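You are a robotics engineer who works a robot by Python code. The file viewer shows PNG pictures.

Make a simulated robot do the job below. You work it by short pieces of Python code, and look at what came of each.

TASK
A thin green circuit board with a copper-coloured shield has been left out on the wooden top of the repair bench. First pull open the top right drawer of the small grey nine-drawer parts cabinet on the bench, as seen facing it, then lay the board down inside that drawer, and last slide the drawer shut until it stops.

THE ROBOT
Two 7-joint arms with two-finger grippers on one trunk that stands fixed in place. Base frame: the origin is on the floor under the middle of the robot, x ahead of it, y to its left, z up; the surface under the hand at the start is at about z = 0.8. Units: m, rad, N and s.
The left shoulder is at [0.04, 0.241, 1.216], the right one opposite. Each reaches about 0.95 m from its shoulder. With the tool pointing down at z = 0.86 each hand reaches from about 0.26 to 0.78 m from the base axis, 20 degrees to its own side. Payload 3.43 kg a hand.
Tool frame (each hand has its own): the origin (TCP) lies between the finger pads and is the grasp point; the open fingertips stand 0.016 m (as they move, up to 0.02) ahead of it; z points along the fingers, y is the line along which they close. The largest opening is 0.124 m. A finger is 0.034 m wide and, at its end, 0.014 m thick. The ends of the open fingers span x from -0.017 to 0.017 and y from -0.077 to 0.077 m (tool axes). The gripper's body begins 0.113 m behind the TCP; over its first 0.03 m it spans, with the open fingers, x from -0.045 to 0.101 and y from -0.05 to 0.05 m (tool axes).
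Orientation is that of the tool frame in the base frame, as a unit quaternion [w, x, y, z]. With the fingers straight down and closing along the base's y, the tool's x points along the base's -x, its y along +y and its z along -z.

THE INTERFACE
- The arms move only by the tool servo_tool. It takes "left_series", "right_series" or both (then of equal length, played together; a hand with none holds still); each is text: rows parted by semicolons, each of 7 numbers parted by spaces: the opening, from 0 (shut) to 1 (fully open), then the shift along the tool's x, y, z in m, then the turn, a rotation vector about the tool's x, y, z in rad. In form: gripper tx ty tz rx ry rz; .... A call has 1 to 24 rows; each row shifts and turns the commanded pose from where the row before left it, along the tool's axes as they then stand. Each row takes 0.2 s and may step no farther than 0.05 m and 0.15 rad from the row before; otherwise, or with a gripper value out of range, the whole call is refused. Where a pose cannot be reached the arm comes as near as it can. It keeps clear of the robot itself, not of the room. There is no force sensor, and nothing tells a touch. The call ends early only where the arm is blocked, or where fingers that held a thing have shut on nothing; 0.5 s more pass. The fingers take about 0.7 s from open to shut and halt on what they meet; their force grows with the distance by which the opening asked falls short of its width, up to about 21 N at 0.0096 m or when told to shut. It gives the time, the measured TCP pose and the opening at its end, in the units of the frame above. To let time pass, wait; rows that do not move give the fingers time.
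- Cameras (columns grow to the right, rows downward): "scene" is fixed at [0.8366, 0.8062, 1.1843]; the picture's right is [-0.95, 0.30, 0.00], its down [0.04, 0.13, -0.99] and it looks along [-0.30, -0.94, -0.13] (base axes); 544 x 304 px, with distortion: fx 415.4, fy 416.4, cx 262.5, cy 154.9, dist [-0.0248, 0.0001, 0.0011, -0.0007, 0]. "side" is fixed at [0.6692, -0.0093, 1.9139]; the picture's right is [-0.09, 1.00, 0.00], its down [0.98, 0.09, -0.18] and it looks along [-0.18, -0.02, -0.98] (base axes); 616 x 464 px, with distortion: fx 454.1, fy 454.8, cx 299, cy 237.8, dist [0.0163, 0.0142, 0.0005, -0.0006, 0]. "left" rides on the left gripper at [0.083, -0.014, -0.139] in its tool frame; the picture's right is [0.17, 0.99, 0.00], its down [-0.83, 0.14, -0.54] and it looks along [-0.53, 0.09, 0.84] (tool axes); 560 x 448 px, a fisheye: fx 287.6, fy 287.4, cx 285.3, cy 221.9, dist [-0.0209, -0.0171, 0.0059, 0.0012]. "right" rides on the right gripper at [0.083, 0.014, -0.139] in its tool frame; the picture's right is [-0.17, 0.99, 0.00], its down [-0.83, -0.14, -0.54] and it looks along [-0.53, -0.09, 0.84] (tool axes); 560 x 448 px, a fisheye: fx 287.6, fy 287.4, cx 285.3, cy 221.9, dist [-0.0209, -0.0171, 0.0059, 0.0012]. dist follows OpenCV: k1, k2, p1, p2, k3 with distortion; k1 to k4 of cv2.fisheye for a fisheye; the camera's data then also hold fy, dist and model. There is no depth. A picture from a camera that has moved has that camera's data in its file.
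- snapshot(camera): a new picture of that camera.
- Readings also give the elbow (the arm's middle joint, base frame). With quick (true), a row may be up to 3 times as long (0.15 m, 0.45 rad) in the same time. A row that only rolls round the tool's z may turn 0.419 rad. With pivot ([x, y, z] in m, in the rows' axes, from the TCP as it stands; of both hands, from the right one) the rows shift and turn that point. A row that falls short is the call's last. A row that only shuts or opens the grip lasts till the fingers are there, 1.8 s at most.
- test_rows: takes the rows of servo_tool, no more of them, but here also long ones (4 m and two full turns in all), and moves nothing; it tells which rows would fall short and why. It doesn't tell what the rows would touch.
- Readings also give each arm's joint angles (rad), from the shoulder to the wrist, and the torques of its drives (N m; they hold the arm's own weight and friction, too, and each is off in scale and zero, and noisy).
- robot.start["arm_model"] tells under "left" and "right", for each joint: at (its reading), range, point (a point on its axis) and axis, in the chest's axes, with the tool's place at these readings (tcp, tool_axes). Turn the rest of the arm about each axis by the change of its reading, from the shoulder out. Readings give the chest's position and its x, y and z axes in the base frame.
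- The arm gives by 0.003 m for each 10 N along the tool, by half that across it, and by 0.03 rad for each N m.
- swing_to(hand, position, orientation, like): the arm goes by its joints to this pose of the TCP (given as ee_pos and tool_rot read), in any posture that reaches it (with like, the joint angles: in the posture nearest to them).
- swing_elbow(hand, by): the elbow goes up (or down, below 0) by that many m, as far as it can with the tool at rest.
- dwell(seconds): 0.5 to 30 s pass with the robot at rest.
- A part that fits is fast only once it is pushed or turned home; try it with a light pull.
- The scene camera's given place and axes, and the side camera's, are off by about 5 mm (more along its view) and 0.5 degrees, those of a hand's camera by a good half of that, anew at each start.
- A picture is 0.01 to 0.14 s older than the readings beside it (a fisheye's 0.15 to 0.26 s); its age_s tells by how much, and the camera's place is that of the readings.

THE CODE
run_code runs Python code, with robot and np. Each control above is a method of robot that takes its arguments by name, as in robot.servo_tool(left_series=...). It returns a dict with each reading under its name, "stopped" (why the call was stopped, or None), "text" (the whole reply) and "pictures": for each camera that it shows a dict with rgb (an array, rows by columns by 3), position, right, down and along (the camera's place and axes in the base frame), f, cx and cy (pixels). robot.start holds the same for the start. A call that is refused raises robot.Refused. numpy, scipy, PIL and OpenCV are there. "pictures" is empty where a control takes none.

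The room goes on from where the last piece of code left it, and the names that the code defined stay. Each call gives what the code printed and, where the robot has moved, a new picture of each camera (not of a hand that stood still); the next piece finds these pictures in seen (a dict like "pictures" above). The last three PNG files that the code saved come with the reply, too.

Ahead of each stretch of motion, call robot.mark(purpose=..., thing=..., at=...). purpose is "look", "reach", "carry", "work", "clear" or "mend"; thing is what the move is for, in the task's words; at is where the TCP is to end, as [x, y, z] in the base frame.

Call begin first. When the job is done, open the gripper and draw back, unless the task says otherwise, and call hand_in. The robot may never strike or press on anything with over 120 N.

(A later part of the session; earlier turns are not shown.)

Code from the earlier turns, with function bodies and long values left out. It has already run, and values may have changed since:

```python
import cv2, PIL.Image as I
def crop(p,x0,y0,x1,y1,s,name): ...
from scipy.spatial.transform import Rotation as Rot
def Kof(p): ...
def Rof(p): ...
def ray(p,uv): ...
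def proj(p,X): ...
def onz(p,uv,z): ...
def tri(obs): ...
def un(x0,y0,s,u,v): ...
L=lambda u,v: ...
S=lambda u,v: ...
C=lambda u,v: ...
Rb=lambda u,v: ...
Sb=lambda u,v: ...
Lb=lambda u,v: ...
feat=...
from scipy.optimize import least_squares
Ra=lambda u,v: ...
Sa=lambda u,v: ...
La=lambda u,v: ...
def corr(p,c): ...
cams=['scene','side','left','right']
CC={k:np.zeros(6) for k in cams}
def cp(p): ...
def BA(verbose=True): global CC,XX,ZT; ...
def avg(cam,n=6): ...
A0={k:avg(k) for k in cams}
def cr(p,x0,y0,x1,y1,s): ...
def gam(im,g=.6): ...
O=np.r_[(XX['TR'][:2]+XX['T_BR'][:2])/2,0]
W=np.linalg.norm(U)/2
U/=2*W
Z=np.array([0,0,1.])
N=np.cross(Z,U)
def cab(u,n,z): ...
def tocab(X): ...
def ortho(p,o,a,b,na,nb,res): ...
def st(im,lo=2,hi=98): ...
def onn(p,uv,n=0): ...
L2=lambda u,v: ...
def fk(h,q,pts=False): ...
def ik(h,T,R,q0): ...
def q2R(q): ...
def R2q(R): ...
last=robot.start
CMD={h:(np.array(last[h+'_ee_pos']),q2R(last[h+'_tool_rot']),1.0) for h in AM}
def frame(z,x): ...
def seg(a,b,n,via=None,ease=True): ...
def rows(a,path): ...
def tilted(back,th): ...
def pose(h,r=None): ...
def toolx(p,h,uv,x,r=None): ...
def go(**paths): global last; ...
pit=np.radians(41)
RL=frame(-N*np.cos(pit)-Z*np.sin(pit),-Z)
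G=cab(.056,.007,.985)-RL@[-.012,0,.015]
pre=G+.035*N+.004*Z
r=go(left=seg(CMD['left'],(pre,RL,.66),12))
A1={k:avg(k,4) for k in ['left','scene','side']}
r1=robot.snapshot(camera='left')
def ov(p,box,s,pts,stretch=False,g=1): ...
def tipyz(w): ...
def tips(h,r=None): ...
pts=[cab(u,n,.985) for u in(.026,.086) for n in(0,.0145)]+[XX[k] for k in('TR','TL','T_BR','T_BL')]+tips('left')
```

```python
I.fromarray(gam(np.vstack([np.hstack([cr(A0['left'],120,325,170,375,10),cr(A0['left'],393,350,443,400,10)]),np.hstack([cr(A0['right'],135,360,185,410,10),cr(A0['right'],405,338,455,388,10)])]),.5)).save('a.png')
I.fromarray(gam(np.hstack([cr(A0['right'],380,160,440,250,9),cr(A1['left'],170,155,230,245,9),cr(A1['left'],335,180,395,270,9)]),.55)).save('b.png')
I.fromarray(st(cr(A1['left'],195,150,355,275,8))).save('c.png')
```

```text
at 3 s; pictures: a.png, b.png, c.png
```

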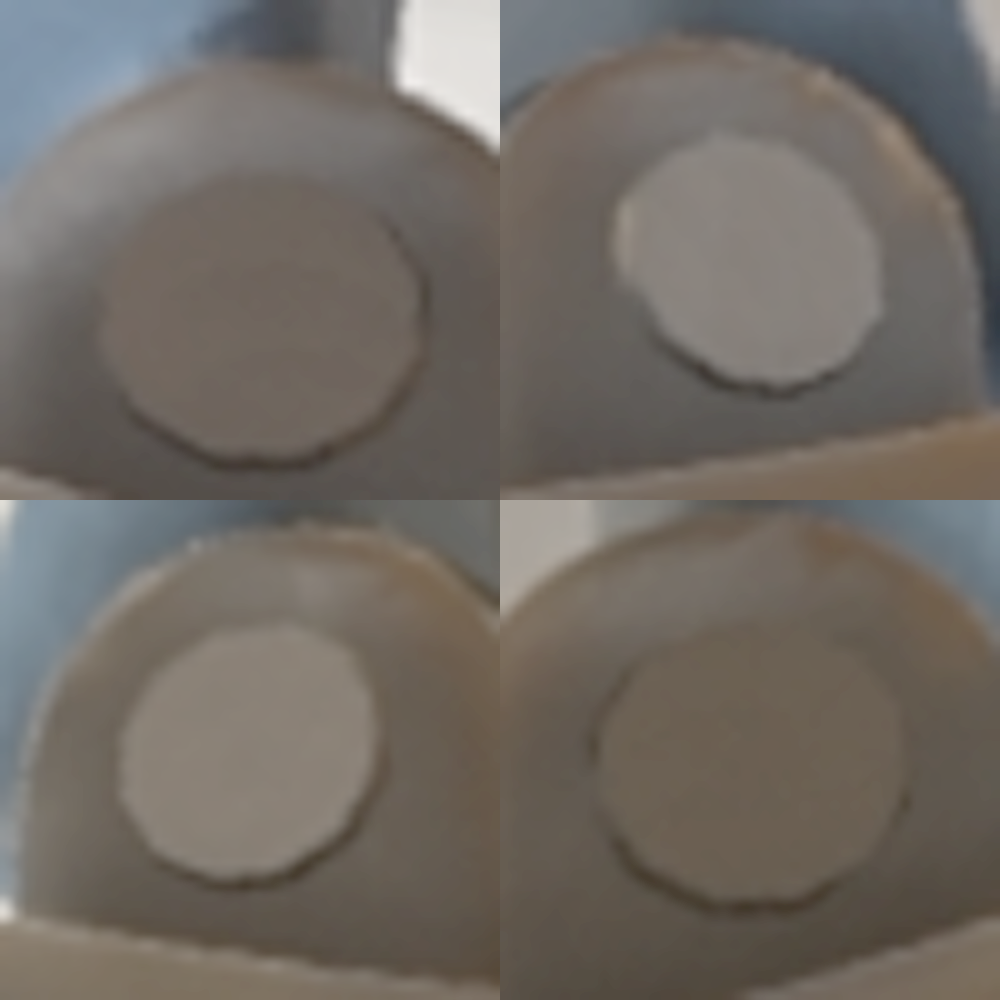

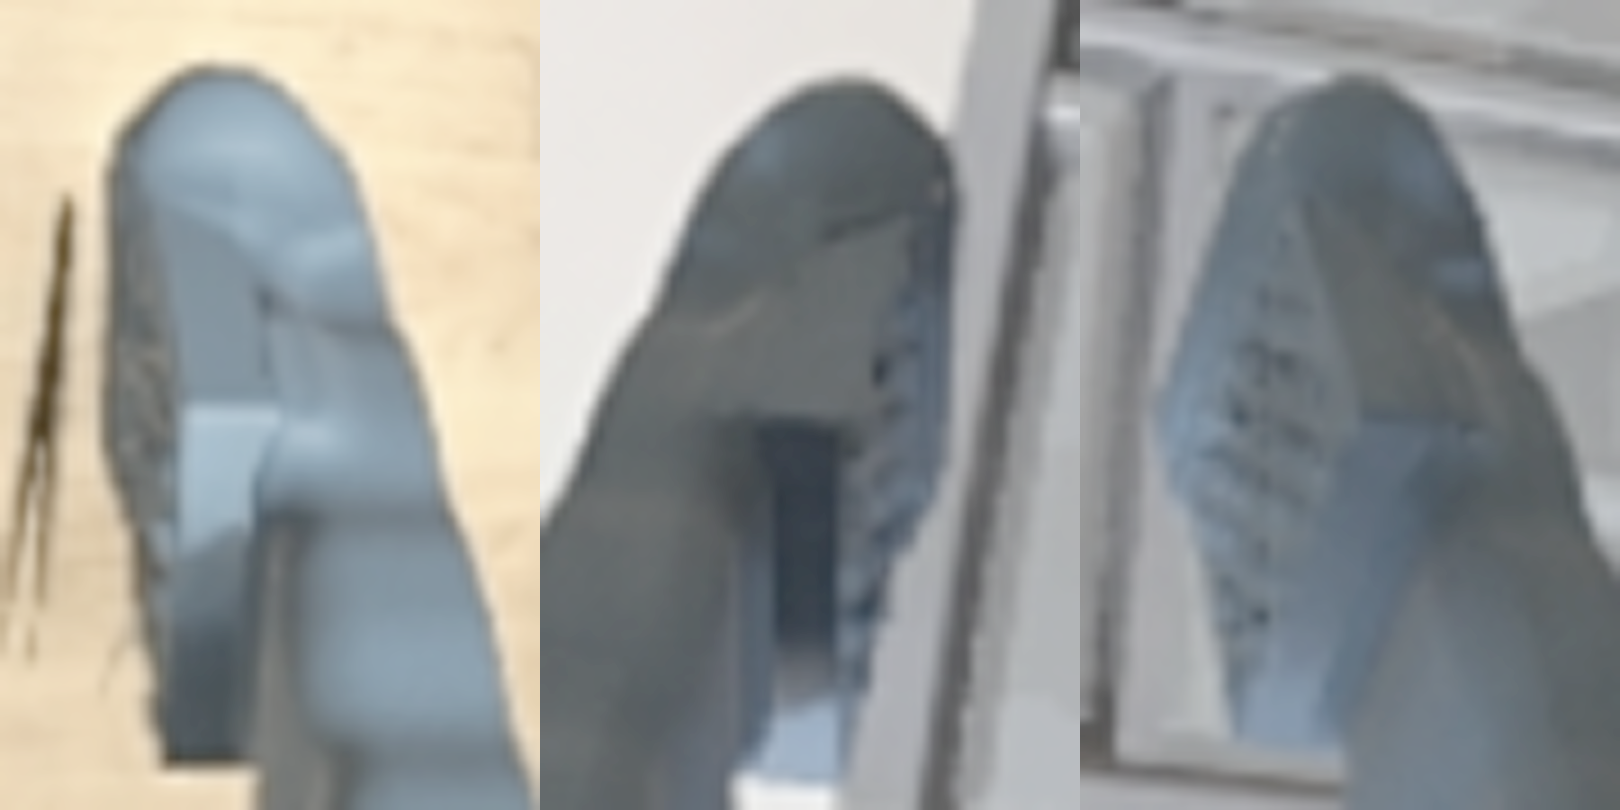

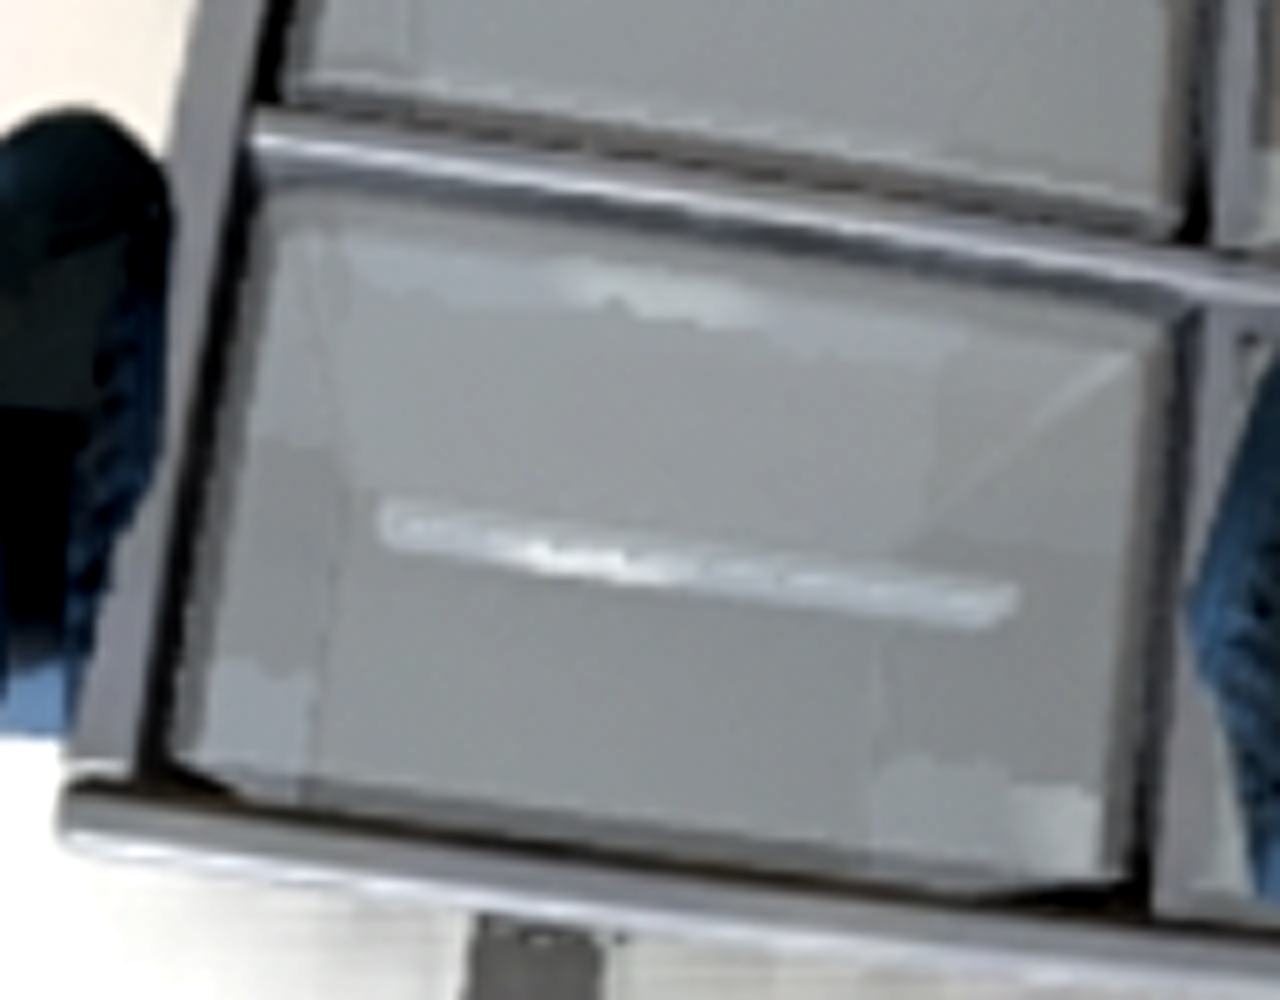

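```python
r0=robot.start;r1=last
L1=lambda u,v:(A1['left'],un(170,30,4,u,v))
A1['left']['sig']=.7
feat['TR'].append(L1(130,897));feat['TL'].append(L1(1363,1011));feat['T_BR'].append(L1(311,41));feat['T_BL'].append(L1(1317,337));feat['T_k'].append(L1(1018,18))
# tool features: (name, signs, hand, reading, picture, uv, sigma)
TF=[('piv',(1,-1),'left',r0,A0['left'],un(120,325,10,262,318),.4),('piv',(1,1),'left',r0,A0['left'],un(393,350,10,250,260),.4),
('piv',(1,-1),'right',r0,A0['right'],un(135,360,10,248,252),.4),('piv',(1,1),'right',r0,A0['right'],un(405,338,10,252,263),.4),
('pad',(1,1),'left',r0,A0['left'],un(365,190,9,257,370),.5),('pad',(-1,1),'left',r0,A0['left'],un(365,190,9,115,695),.5),
('pad',(1,-1),'left',r0,A0['left'],un(140,155,9,837-540,397),.5),('pad',(-1,-1),'left',r0,A0['left'],un(140,155,9,852-540,768),.5),
('pad',(1,-1),'right',r0,A0['right'],un(150,195,9,1341-1080,366),.5),('pad',(-1,-1),'right',r0,A0['right'],un(150,195,9,1483-1080,690),.5),
('pad',(1,1),'right',r0,A0['right'],un(380,160,9,182,402),.5),('pad',(-1,1),'right',r0,A0['right'],un(380,160,9,164,768),.5),
('pad1',(1,1),'left',r1,A1['left'],un(335,180,9,1362-1080,412),.7),('pad1',(-1,1),'left',r1,A1['left'],un(335,180,9,1236-1080,738),.7),('pad1',(-1,-1),'left',r1,A1['left'],un(170,155,9,836-540,782),.7),
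('tip1',(-1,-1),'left',r1,A1['side'],un(285,335,12,237,343),.6),('tip1',(-1,1),'left',r1,A1['side'],un(285,335,12,813,522),.6),
('tip1',(-1,-1),'left',r1,A1['scene'],un(120,175,12,660,298),.6),('tip1',(-1,1),'left',r1,A1['scene'],un(120,175,12,598,465),.6),('tip1',(1,1),'left',r1,A1['scene'],un(120,175,12,715,585),.6),
('tip1',(1,-1),'left',r1,A1['left'],un(170,155,9,845-540,148),1.),('tip1',(1,1),'left',r1,A1['left'],un(335,180,9,1358-1080,145),1.)]
TP={'piv':np.array([.017,.037,-.11]),'pad':np.array([.0125,.056,-.0215]),'pad1':np.array([.0125,.04,-.02]),'tip1':np.array([.012,.048,.014])}
def tw(t,tp):
    T,R=pose(t[2],t[3]);return T+R@(tp[t[0]]*[*t[1],1])
def BA(verbose=True):
    global CC,XX,ZT,TP
    names=list(feat);X0=np.array([tri(feat[k])[0] for k in names]);tn=list(TP);m=25+3*len(tn)
    def res(x):
        r=[];c={k:x[6*i:6*i+6] for i,k in enumerate(cams)};zt=x[24];X=x[m:].reshape(-1,3);tp=dict(zip(tn,x[25:m].reshape(-1,3)));cache={}
        def cc(p):
            if id(p) not in cache: cache[id(p)]=corr(p,c[p['cam']])
            return cache[id(p)]
        for k in cams:
            s=1 if k in('scene','side') else .55
            r+=list(c[k][:3]/(np.array([.003,.003,.005])*s))+list(c[k][3:]/(.005*s))
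        for n,Xi in zip(names,X):
            for p,uv in feat[n]: r+=list((proj(cc(p),Xi)[0]-uv)/p.get('sig',.35))
            if n.startswith('T_'): r.append((Xi[2]-zt)/.0003)
        for t in TF: r+=list((proj(cc(t[4]),tw(t,tp))[0]-t[5])/t[6])
        return np.array(r)
    s=least_squares(res,np.r_[np.zeros(24),.8,np.ravel(list(TP.values())),X0.ravel()],loss='soft_l1',f_scale=2,x_scale=.003,max_nfev=25)
    CC={k:s.x[6*i:6*i+6] for i,k in enumerate(cams)};ZT=s.x[24];XX=dict(zip(names,s.x[m:].reshape(-1,3)));TP=dict(zip(tn,s.x[25:m].reshape(-1,3)))
    cov=np.linalg.inv(s.jac.T@s.jac)
    print('ZT',ZT,np.sqrt(cov[24,24]),'cost',s.cost,TP)
    for k in cams: print(k,CC[k].round(4))
    if verbose:
        for n in names: print(n,XX[n].round(4),[list(np.round(proj(cp(p),XX[n])[0]-uv,1)) for p,uv in feat[n]])
        print([(t[0],list(np.round(proj(cp(t[4]),tw(t,TP))[0]-t[5],1))) for t in TF])
BA()
def setcab():
    global O,U,N,W
    O=np.r_[(XX['TR'][:2]+XX['T_BR'][:2])/2,0];U=(XX['TL']+XX['T_BL']-XX['TR']-XX['T_BR']);U[2]=0;W=np.linalg.norm(U)/2;U/=2*W;N=np.cross(Z,U);print(O,U,W)
setcab()
for q in [(382,535),(985,615)]: print('tab front',onn(A1['left'],un(195,150,8,*q),.0145))
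for q in [(268,200),(1172,322),(1128,880),(168,765),(325,235),(1130,355)]: print('drawer',onn(A1['left'],un(195,150,8,*q),0))
print([tocab(tw(t,TP)) for t in TF if t[0]=='tip1'][:2])
```

```text
ZT 0.802699704701248 0.0012157439420429031 cost 51.7119794445162 {'piv': array([ 0.0154,  0.0375, -0.1078]), 'pad': array([ 0.0125,  0.0562, -0.0239]), 'pad1': array([ 0.0119,  0.0398, -0.0216]), 'tip1': array([0.0123, 0.0491, 0.0124])}
scene [ 0.0026  0.0003  0.0006 -0.004   0.0036  0.    ]
side [ 0.0003  0.0019 -0.0005 -0.0013  0.0071 -0.0039]
left [ 0.0011  0.0027  0.0007 -0.0001  0.0042  0.001 ]
right [-0.0016 -0.0004  0.0008  0.0005  0.0068  0.0009]
c1 [ 0.4785 -0.224   0.8041] [[0.2, 0.3], [-0.3, -0.0], [0.1, -0.3]]
c2 [ 0.4377 -0.1756  0.8043] [[0.0, -0.2], [0.2, 0.3], [-0.2, -0.0]]
w [ 0.4285 -0.2061  0.8044] [[0.0, 0.1], [-0.0, -0.0], [0.0, -0.1]]
g [ 0.4463 -0.2371  0.8049] [[-0.0, 0.1], [0.0, -0.1], [0.1, -0.1]]
hole [ 0.4151 -0.205   0.8046] [[0.0, 0.0], [-0.0, 0.1], [-0.0, -0.1]]
T_spot [ 0.4753 -0.252   0.8027] [[0.0, 0.1], [0.1, -0.0], [-0.1, -0.0]]
T_s1 [ 0.3951 -0.1252  0.8027] [[0.1, -0.1], [0.1, 0.2], [-0.3, -0.1]]
T_s2 [ 0.4078 -0.041   0.8027] [[-0.0, 0.0], [0.2, -0.1], [-0.1, 0.0]]
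T_s3 [0.469  0.3698 0.8027] [[-0.1, 0.0], [0.2, -0.0], [-0.1, -0.1]]
T_s4 [0.7222 0.0111 0.8027] [[-0.1, 0.2], [-0.1, -0.1], [0.2, -0.1]]
T_k [0.7669 0.1751 0.8027] [[0.3, 0.1], [-0.1, -0.1], [0.2, 0.2], [-0.5, -0.2]]
T_s5 [ 0.3287 -0.2252  0.8027] [[0.1, -0.2], [0.0, 0.1], [-0.2, 0.2]]
T_corner [0.4405 0.429  0.8026] [[-0.1, -0.1], [-0.0, -0.6], [-0.0, 0.6]]
dot [ 0.6178 -0.2324  0.8738] [[0.0, 0.2], [0.0, 0.0], [0.0, -0.2]]
TR [0.801  0.0043 1.0187] [[-0.8, 0.6], [-0.1, -0.5], [-0.0, 0.1], [1.5, -0.4]]
TL [0.8619 0.3236 1.0196] [[0.3, 0.3], [-0.3, -0.0], [0.0, 0.1], [0.3, -0.0], [-0.5, -0.3]]
T_BR [0.8015 0.0036 0.8029] [[0.2, -0.2], [-0.1, 0.3], [-0.5, -0.4], [0.5, -0.0]]
T_BL [0.8623 0.3241 0.8027] [[0.2, 0.1], [-0.2, -0.1], [-0.2, -0.1]]
chip [0.8345 0.1716 1.0201] [[0.1, -0.3], [0.1, 0.3], [0.0, -0.4], [-0.2, -0.4]]
[('piv', [-0.1, 0.0]), ('piv', [-0.4, 0.1]), ('piv', [-0.5, -0.1]), ('piv', [-0.2, -0.0]), ('pad', [-0.1, -0.4]), ('pad', [-0.4, -0.4]), ('pad', [-0.5, 0.2]), ('pad', [0.0, 0.1]), ('pad', [0.3, -0.0]), ('pad', [0.5, -0.0]), ('pad', [1.0, 0.3]), ('pad', [0.1, 0.2]), ('pad1', [0.8, -0.0]), ('pad1', [1.1, -0.6]), ('pad1', [4.1, 0.6]), ('tip1', [0.3, 0.7]), ('tip1', [0.6, 0.3]), ('tip1', [-0.2, 0.1]), ('tip1', [-0.0, 0.1]), ('tip1', [0.3, 0.5]), ('tip1', [2.0, 1.0]), ('tip1', [1.8, 0.7])]
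[0.8012 0.0039 0.    ] [0.187  0.9824 0.    ] 0.32567008204699427
tab front [0.0274 0.0145 0.9879]
tab front [0.0839 0.0145 0.9878]
drawer [0.0099 0.     0.9533]
drawer [0.1038 0.     0.9522]
drawer [ 0.1045 -0.      1.0103]
drawer [0.0088 0.     1.0109]
drawer [0.0163 0.     0.9562]
drawer [0.0996 0.     0.9565]
[array([0.0047, 0.0471, 0.9909]), array([0.1028, 0.0469, 0.9912])]
at 3 s; pictures: none, as the robot has not moved
```

```python
def sync(h):
    T,R=pose(h);CMD[h]=(T,R,CMD[h][2])
sync('left')
G=CMD['left'][0]+.002*U-.039*N-.003*Z
robot.mark(purpose='reach',thing='top right drawer',at=G.tolist())
path=seg(CMD['left'],(G,RL,.6),4)+[(G,RL,.38)]
r=go(left=path)
I.fromarray(cr(avg('scene',3),120,175,210,245,10)).save('a.png')
I.fromarray(st(cr(avg('left',3),170,120,420,300,4))).save('b.png')
```

```text
stopped: None
left [0.7904 0.0657 0.9862] cab [0.0587 0.0222 0.9862] err [ 0.0037  0.0022 -0.0007] [ 0.0027  0.0011 -0.0044] w 0.0612 
 q [1.459, 0.384, -1.583, 1.323, -2.651, 1.087, -2.409] 
 tau [26.2, -0.85, 9.98, 1.9, -0.38, -0.85, 0.21]
at 5 s; pictures: scene, left, side, a.png, b.png
```

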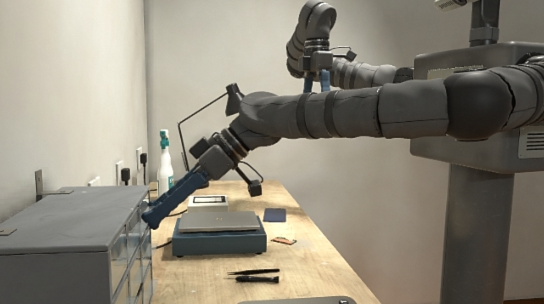

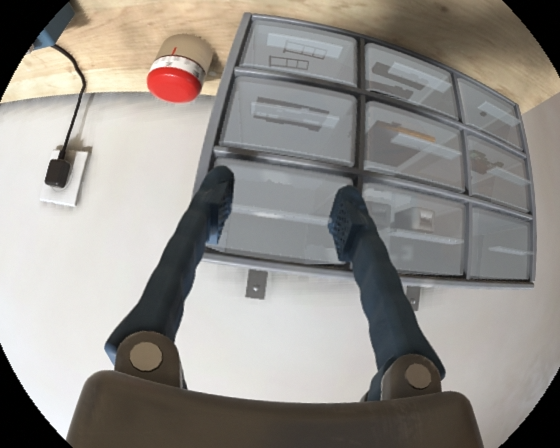

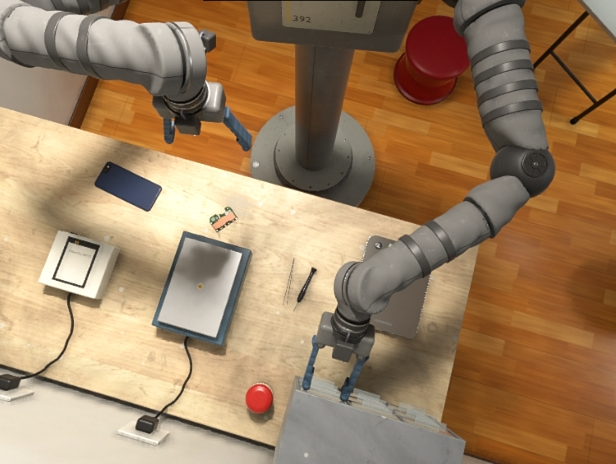

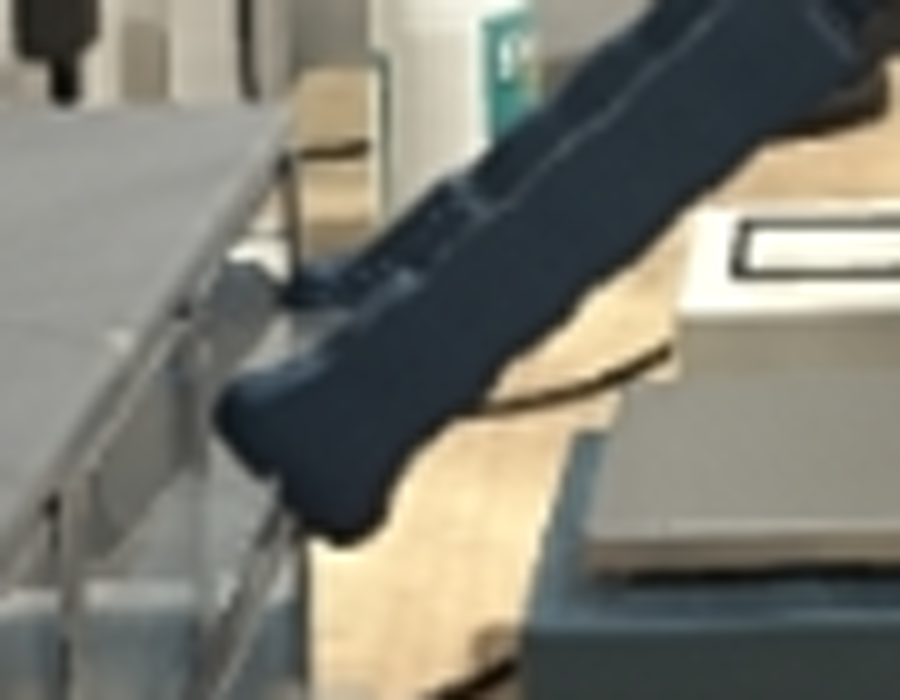

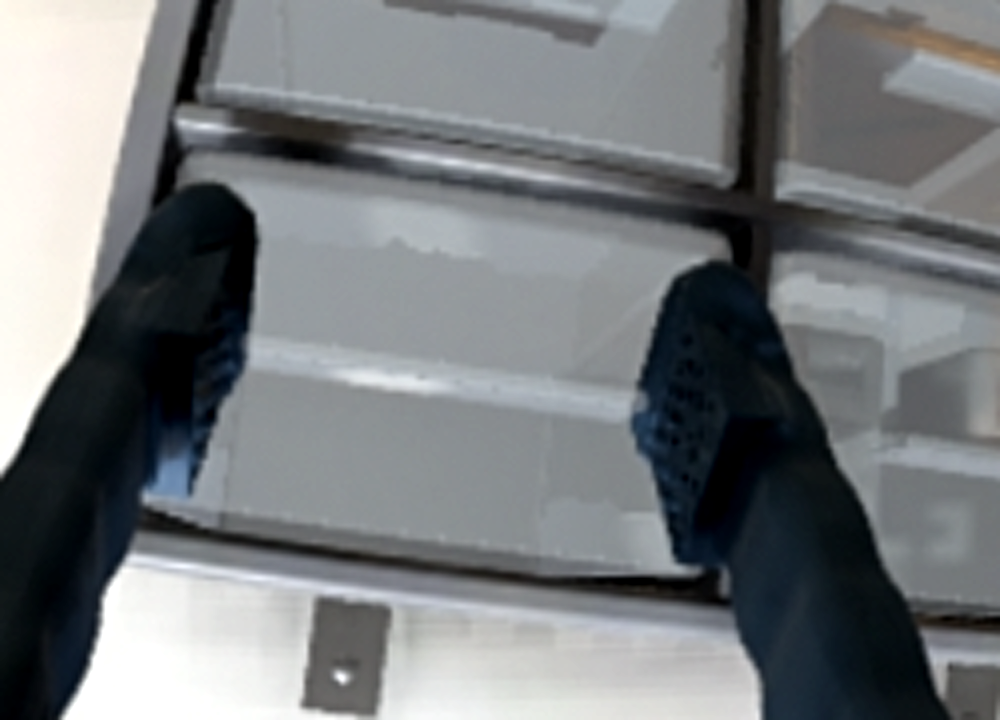

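```python
print(A1['left']['position'], r1['pictures'].get('left',{}).get('position'), seen['left']['position'], r['pictures'].get('left',{}).get('position'))
sync('left');Gshut=CMD['left'][0].copy();RL=CMD['left'][1]
G2=Gshut+.112*N
robot.mark(purpose='work',thing='top right drawer',at=G2.tolist())
r=go(left=seg(CMD['left'],(G2,RL,.38),11))
I.fromarray(cr(avg('scene',3),110,160,260,270,7)).save('a.png')
I.fromarray(cr(avg('side',3),280,300,400,410,8)).save('b.png')
I.fromarray(st(cr(avg('left',3),170,120,420,300,4))).save('c.png')
```

```text
[0.5882 0.0834 1.0175] None [0.6303 0.0811 1.0156] None
stopped: None
left [0.6813 0.0857 0.9866] cab [0.0579 0.1331 0.9866] err [ 0.0009 -0.0009  0.0004] [-0.0045  0.0003 -0.0002] w 0.0612 
 q [1.492, 0.597, -1.66, 1.824, -2.852, 1.307, -2.206] 
 tau [23.84, -3.33, 11.41, 3.6, -0.62, -1.35, 0.14]
at 8 s; pictures: scene, left, side, a.png, b.png, c.png
```

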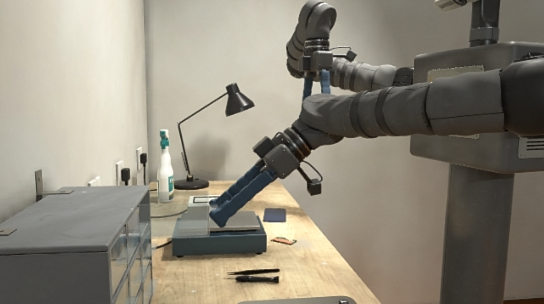

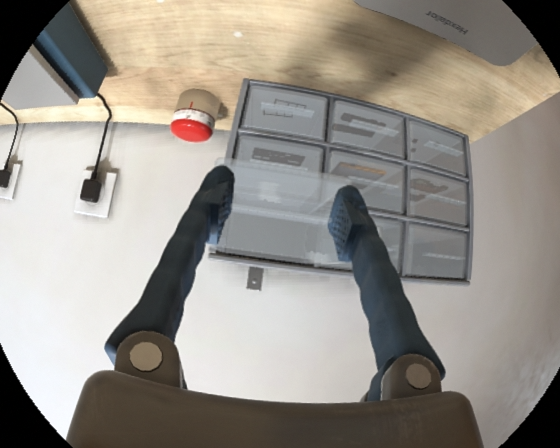

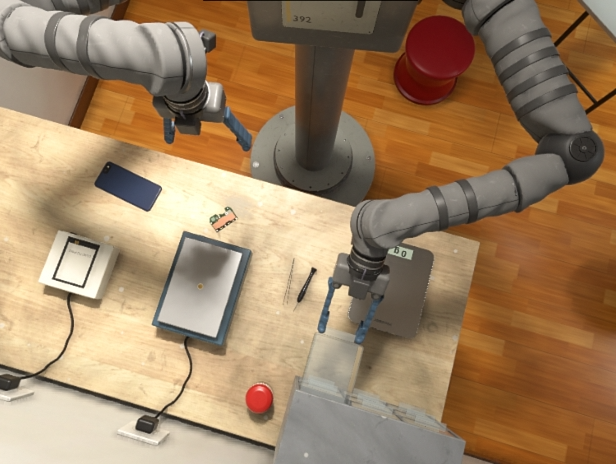

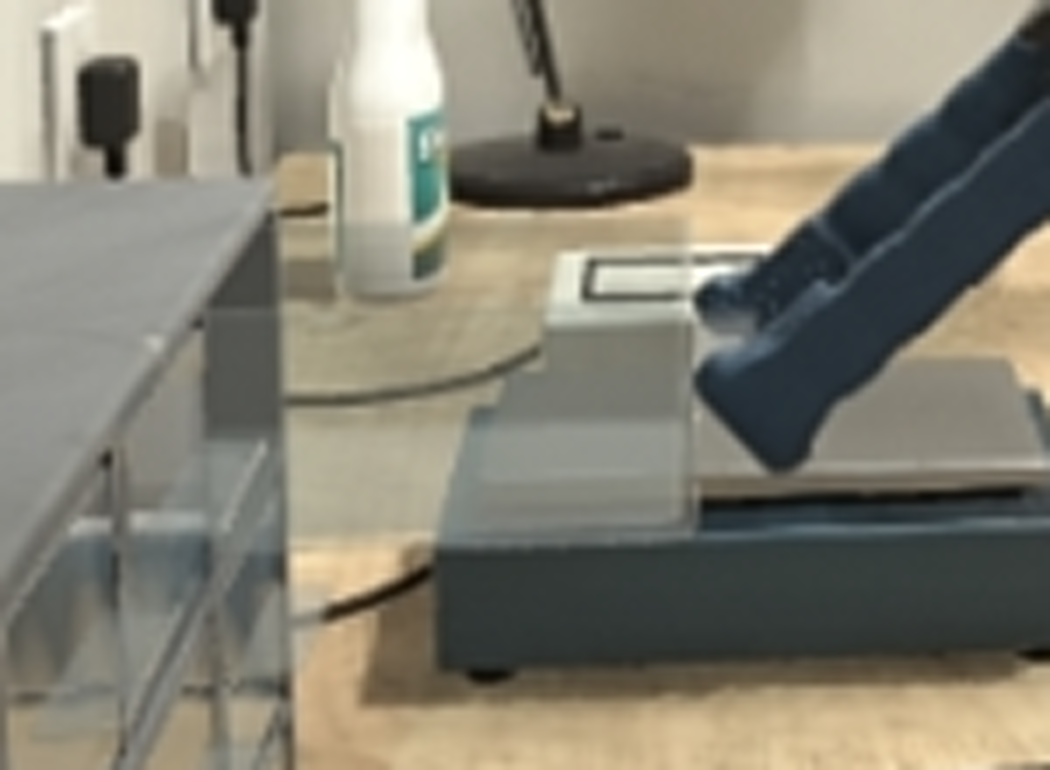

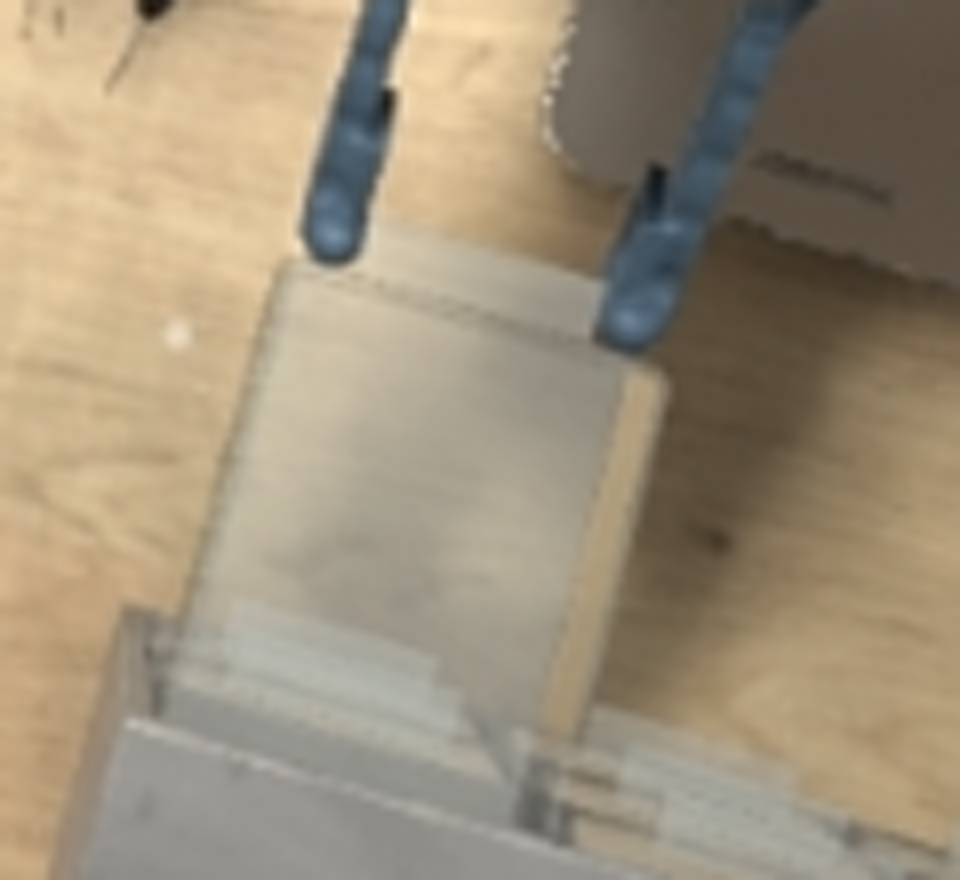

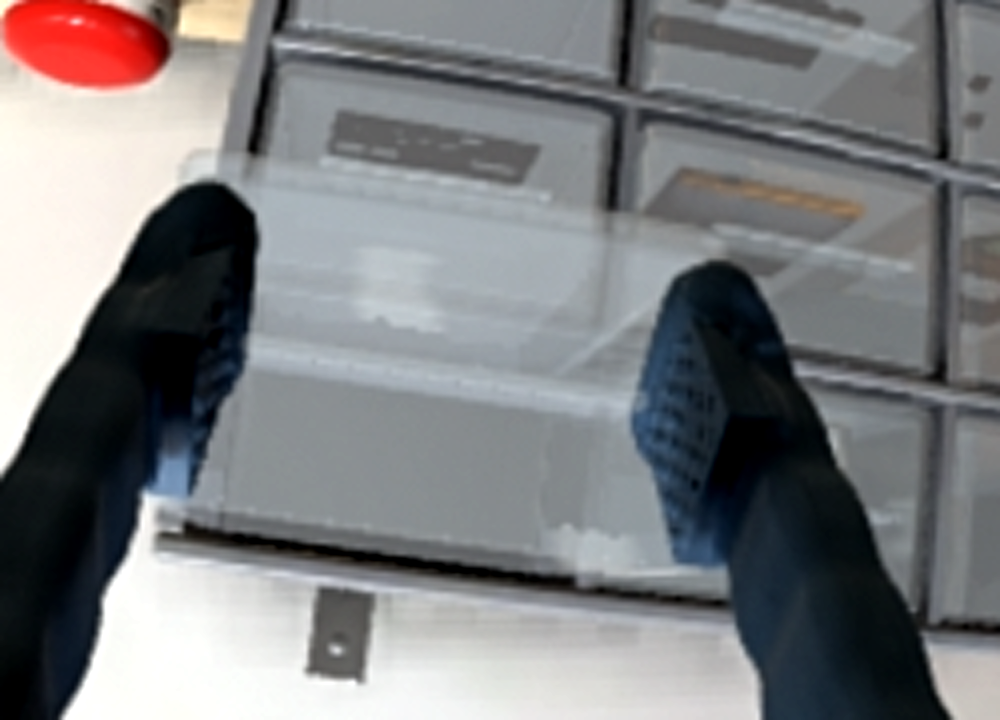

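```python
es=XX['c2']-XX['c1'];es[2]=0;es/=np.linalg.norm(es);et=np.cross(Z,es)
def brd(s,t,z): X=XX['c1']+s*es+t*et;X[2]=z;return X
B=brd(.024,.0205,ZT+.019);print(B,es,et)
sync('left')
for th in (5,7,9,11):
    path=seg(CMD['left'],(cab(.056,.066,1.06),tilted(N,th),.3),8)
    path+=seg(path[-1],(cab(.056,.066,.975),tilted(N,th),.3),4)
    print(th,robot.test_rows(left_series=rows(CMD['left'],path))['text'])
RP=(np.array([.33,-.43,1.14]),CMD['right'][1],1.)
pl=seg(CMD['left'],(B+.08*Z,tilted(es,0),.5),12);pl+=seg(pl[-1],(B,tilted(es,0),.5),3)
pr=seg(CMD['right'],RP,8)+[RP]*7
print(robot.test_rows(left_series=rows(CMD['left'],pl),right_series=rows(CMD['right'],pr))['text'])
q=np.array(last['left_joint angles'])
for p in pl: q,e=ik('left',p[0],p[1],q)
print(q,e,fk('left',q,1)[2])
```

```text
[ 0.4474 -0.2189  0.8217] [-0.6448  0.7644  0.    ] [-0.7644 -0.6448  0.    ]
5 left hand would fall short: row 6, 7, 8 (row 6: joint 7 at its end (1 is at the shoulder); short by 0.003 m and 0.035 rad; another posture of the arm reaches the last pose)
7 left hand would fall short: row 7, 8 (row 7: joint 7 at its end (1 is at the shoulder); short by 0.011 m and 0.087 rad; another posture of the arm reaches the last pose)
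9 left hand would fall short: row 7, 8 (row 7: joint 7 at its end (1 is at the shoulder); short by 0.009 m and 0.07 rad; another posture of the arm reaches the last pose)
11 left hand would fall short: row 7, 8 (row 7: joint 7 at its end (1 is at the shoulder); short by 0.005 m and 0.035 rad; another posture of the arm reaches the last pose)
right hand would fall short: row 6, 7, 8 (row 6: joint 1, 3, 7 at its end (1 is at the shoulder); short by 0.02 m and 0.0 rad; another posture of the arm reaches the last pose)
[ 1.5695 -0.3909 -2.0684  1.073  -1.6967  1.3429 -2.9816] 2.3587253000971177e-06 [[ 0.04    0.1696  1.2145]
 [ 0.04    0.2425  1.2145]
 [ 0.1416  0.2007  1.2144]
 [ 0.3682  0.0776  1.1991]
 [ 0.4142 -0.0161  1.1616]
 [ 0.4474 -0.2188  1.0667]
 [ 0.4474 -0.2188  1.0117]]
at 8 s; pictures: scene, side
```

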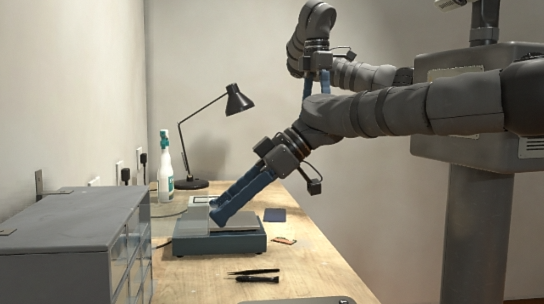

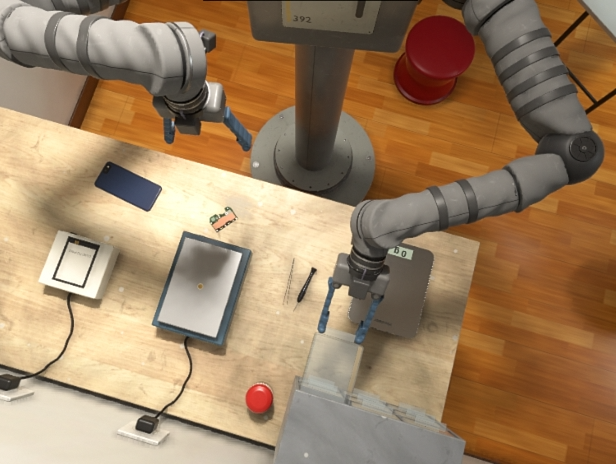

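```python
pit=np.radians(45);RL2=frame(-N*np.cos(pit)-Z*np.sin(pit),-Z)
park=cab(.24,.175,.99)
T0=CMD['left'][0]
pl=[(T0,CMD['left'][1],.58),(T0+.008*N,CMD['left'][1],.58),(T0+.022*N,CMD['left'][1],.58)]
pl+=seg(pl[-1],(park,RL2,.58),7,via=T0+.045*N+.01*U)
print(robot.test_rows(left_series=rows(CMD['left'],pl))['text'])
H=brd(.026,.0205,ZT+.02+.035);RR=tilted(es,0)
pr=seg(CMD['right'],(H,RR,.47),12,via=H+.12*Z)
t=robot.test_rows(right_series=rows(CMD['right'],pr))['text'];print(t)
if t.startswith('every'):
    robot.mark(purpose='clear',thing='top right drawer',at=park.tolist());go(left=pl)
    robot.mark(purpose='reach',thing='circuit board',at=H.tolist());r2=go(right=pr)
```

```text
every row is in reach
every row is in reach
stopped: None
left [0.6731 0.2713 0.9906] cab [0.2387 0.1758 0.9906] err [-0.0011 -0.0011  0.0006] [ 0.0011 -0.0045 -0.0019] w 0.0725 
 q [1.59, 1.002, -1.744, 1.857, -2.492, 0.991, -2.456] 
 tau [19.26, 0.69, 10.7, 0.73, -0.62, -0.53, 0.15]
stopped: None
right [ 0.4433 -0.2176  0.8578] cab [-0.2845  0.3102  0.8578] err [-0.0028 -0.0003  0.0001] [ 0.001  -0.0027 -0.0009] w 0.0582 
 q [1.255, 0.895, -1.517, 2.042, -2.398, 1.801, -1.684] 
 tau [20.41, 2.2, 10.59, 2.3, 0.06, -0.05, 0.06]
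at 13 s; pictures: scene, right, left, side
```

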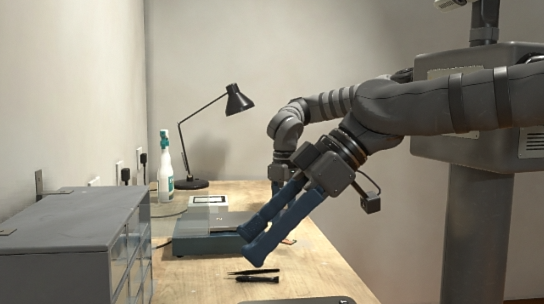

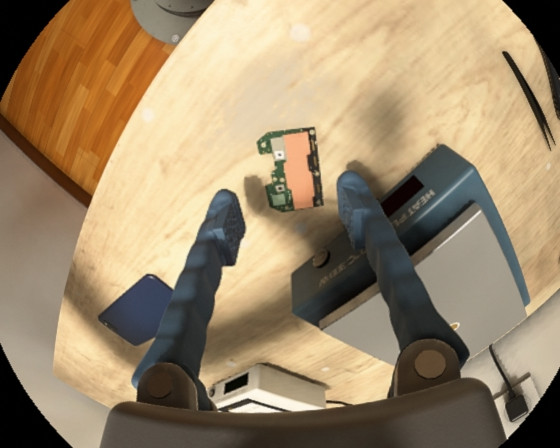

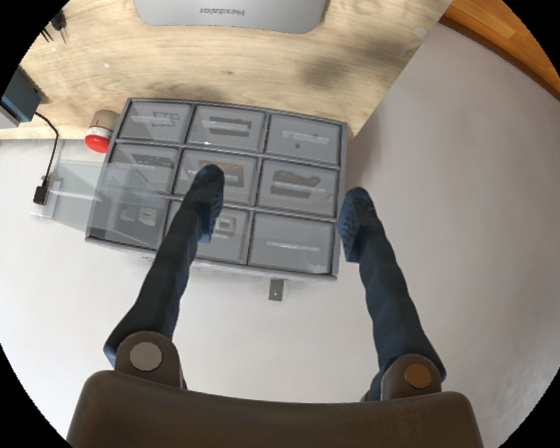

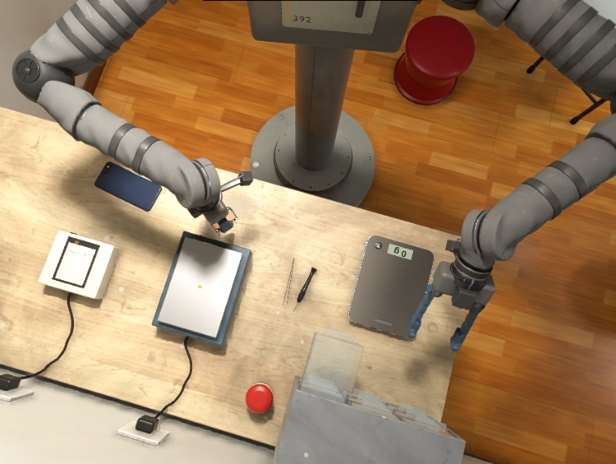

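```python
A2={k:avg(k,5) for k in cams}
T,R=pose('right');print('cam in tool',R.T@(A2['right']['position']-T),R.T@Rof(A2['right']))
T,R=pose('right',r0);print('cam in tool0',R.T@(A0['right']['position']-T),R.T@Rof(A0['right']))
print(r2['text'])
pts=[XX[k] for k in('c1','c2','w','g','hole','T_spot','T_s1','T_s5','T_s2')]
I.fromarray(ov(A2['right'],(235,115,345,240),9,pts)).save('a.png')
I.fromarray(ov(A2['right'],(130,10,480,350),3,pts)).save('b.png')
I.fromarray(np.hstack([ortho(p,brd(.08,.07,ZT+.001),-et,-es,500,600,.0002) for p in (A2['right'],A0['right'])])).save('c.png')
```

```text
cam in tool [ 0.0818  0.0125 -0.1399] [[-0.1637 -0.8311 -0.5314]
 [ 0.9865 -0.1361 -0.091 ]
 [ 0.0033 -0.5392  0.8422]]
cam in tool0 [ 0.0841  0.0122 -0.1399] [[-0.1627 -0.8314 -0.5314]
 [ 0.9867 -0.1354 -0.0901]
 [ 0.003  -0.539   0.8423]]
time: 13.4
left_ee_pos: [0.6731, 0.2713, 0.9904]
left_tool_rot: [0.384, 0.086, 0.919, -0.036]
left_grip_width: 0.0725
left_joint angles: [1.59, 1.0, -1.745, 1.857, -2.498, 0.995, -2.452]
left_joint torques: [19.55, 0.73, 10.18, 0.74, -0.52, -0.53, 0.02]
left_elbow: [0.2645, 0.533, 1.2165]
right_ee_pos: [0.4433, -0.2176, 0.8578]
right_tool_rot: [0.001, 0.421, 0.907, -0.001]
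right_grip_width: 0.0582
right_joint angles: [1.255, 0.895, -1.517, 2.042, -2.398, 1.801, -1.684]
right_joint torques: [20.41, 2.2, 10.59, 2.3, 0.06, -0.05, 0.06]
right_elbow: [0.2807, -0.5088, 1.1369]
right joints allow a turn about the tool's z of: [5.061, -1.571]
chest position: [-0.0, 0.0013, 1.2145]
chest axes: [[1.0, 0.0, 0.0], [0.0, 1.0, 0.0], [0.0, 0.0, 1.0]]
at 13 s; pictures: a.png, b.png, c.png
```

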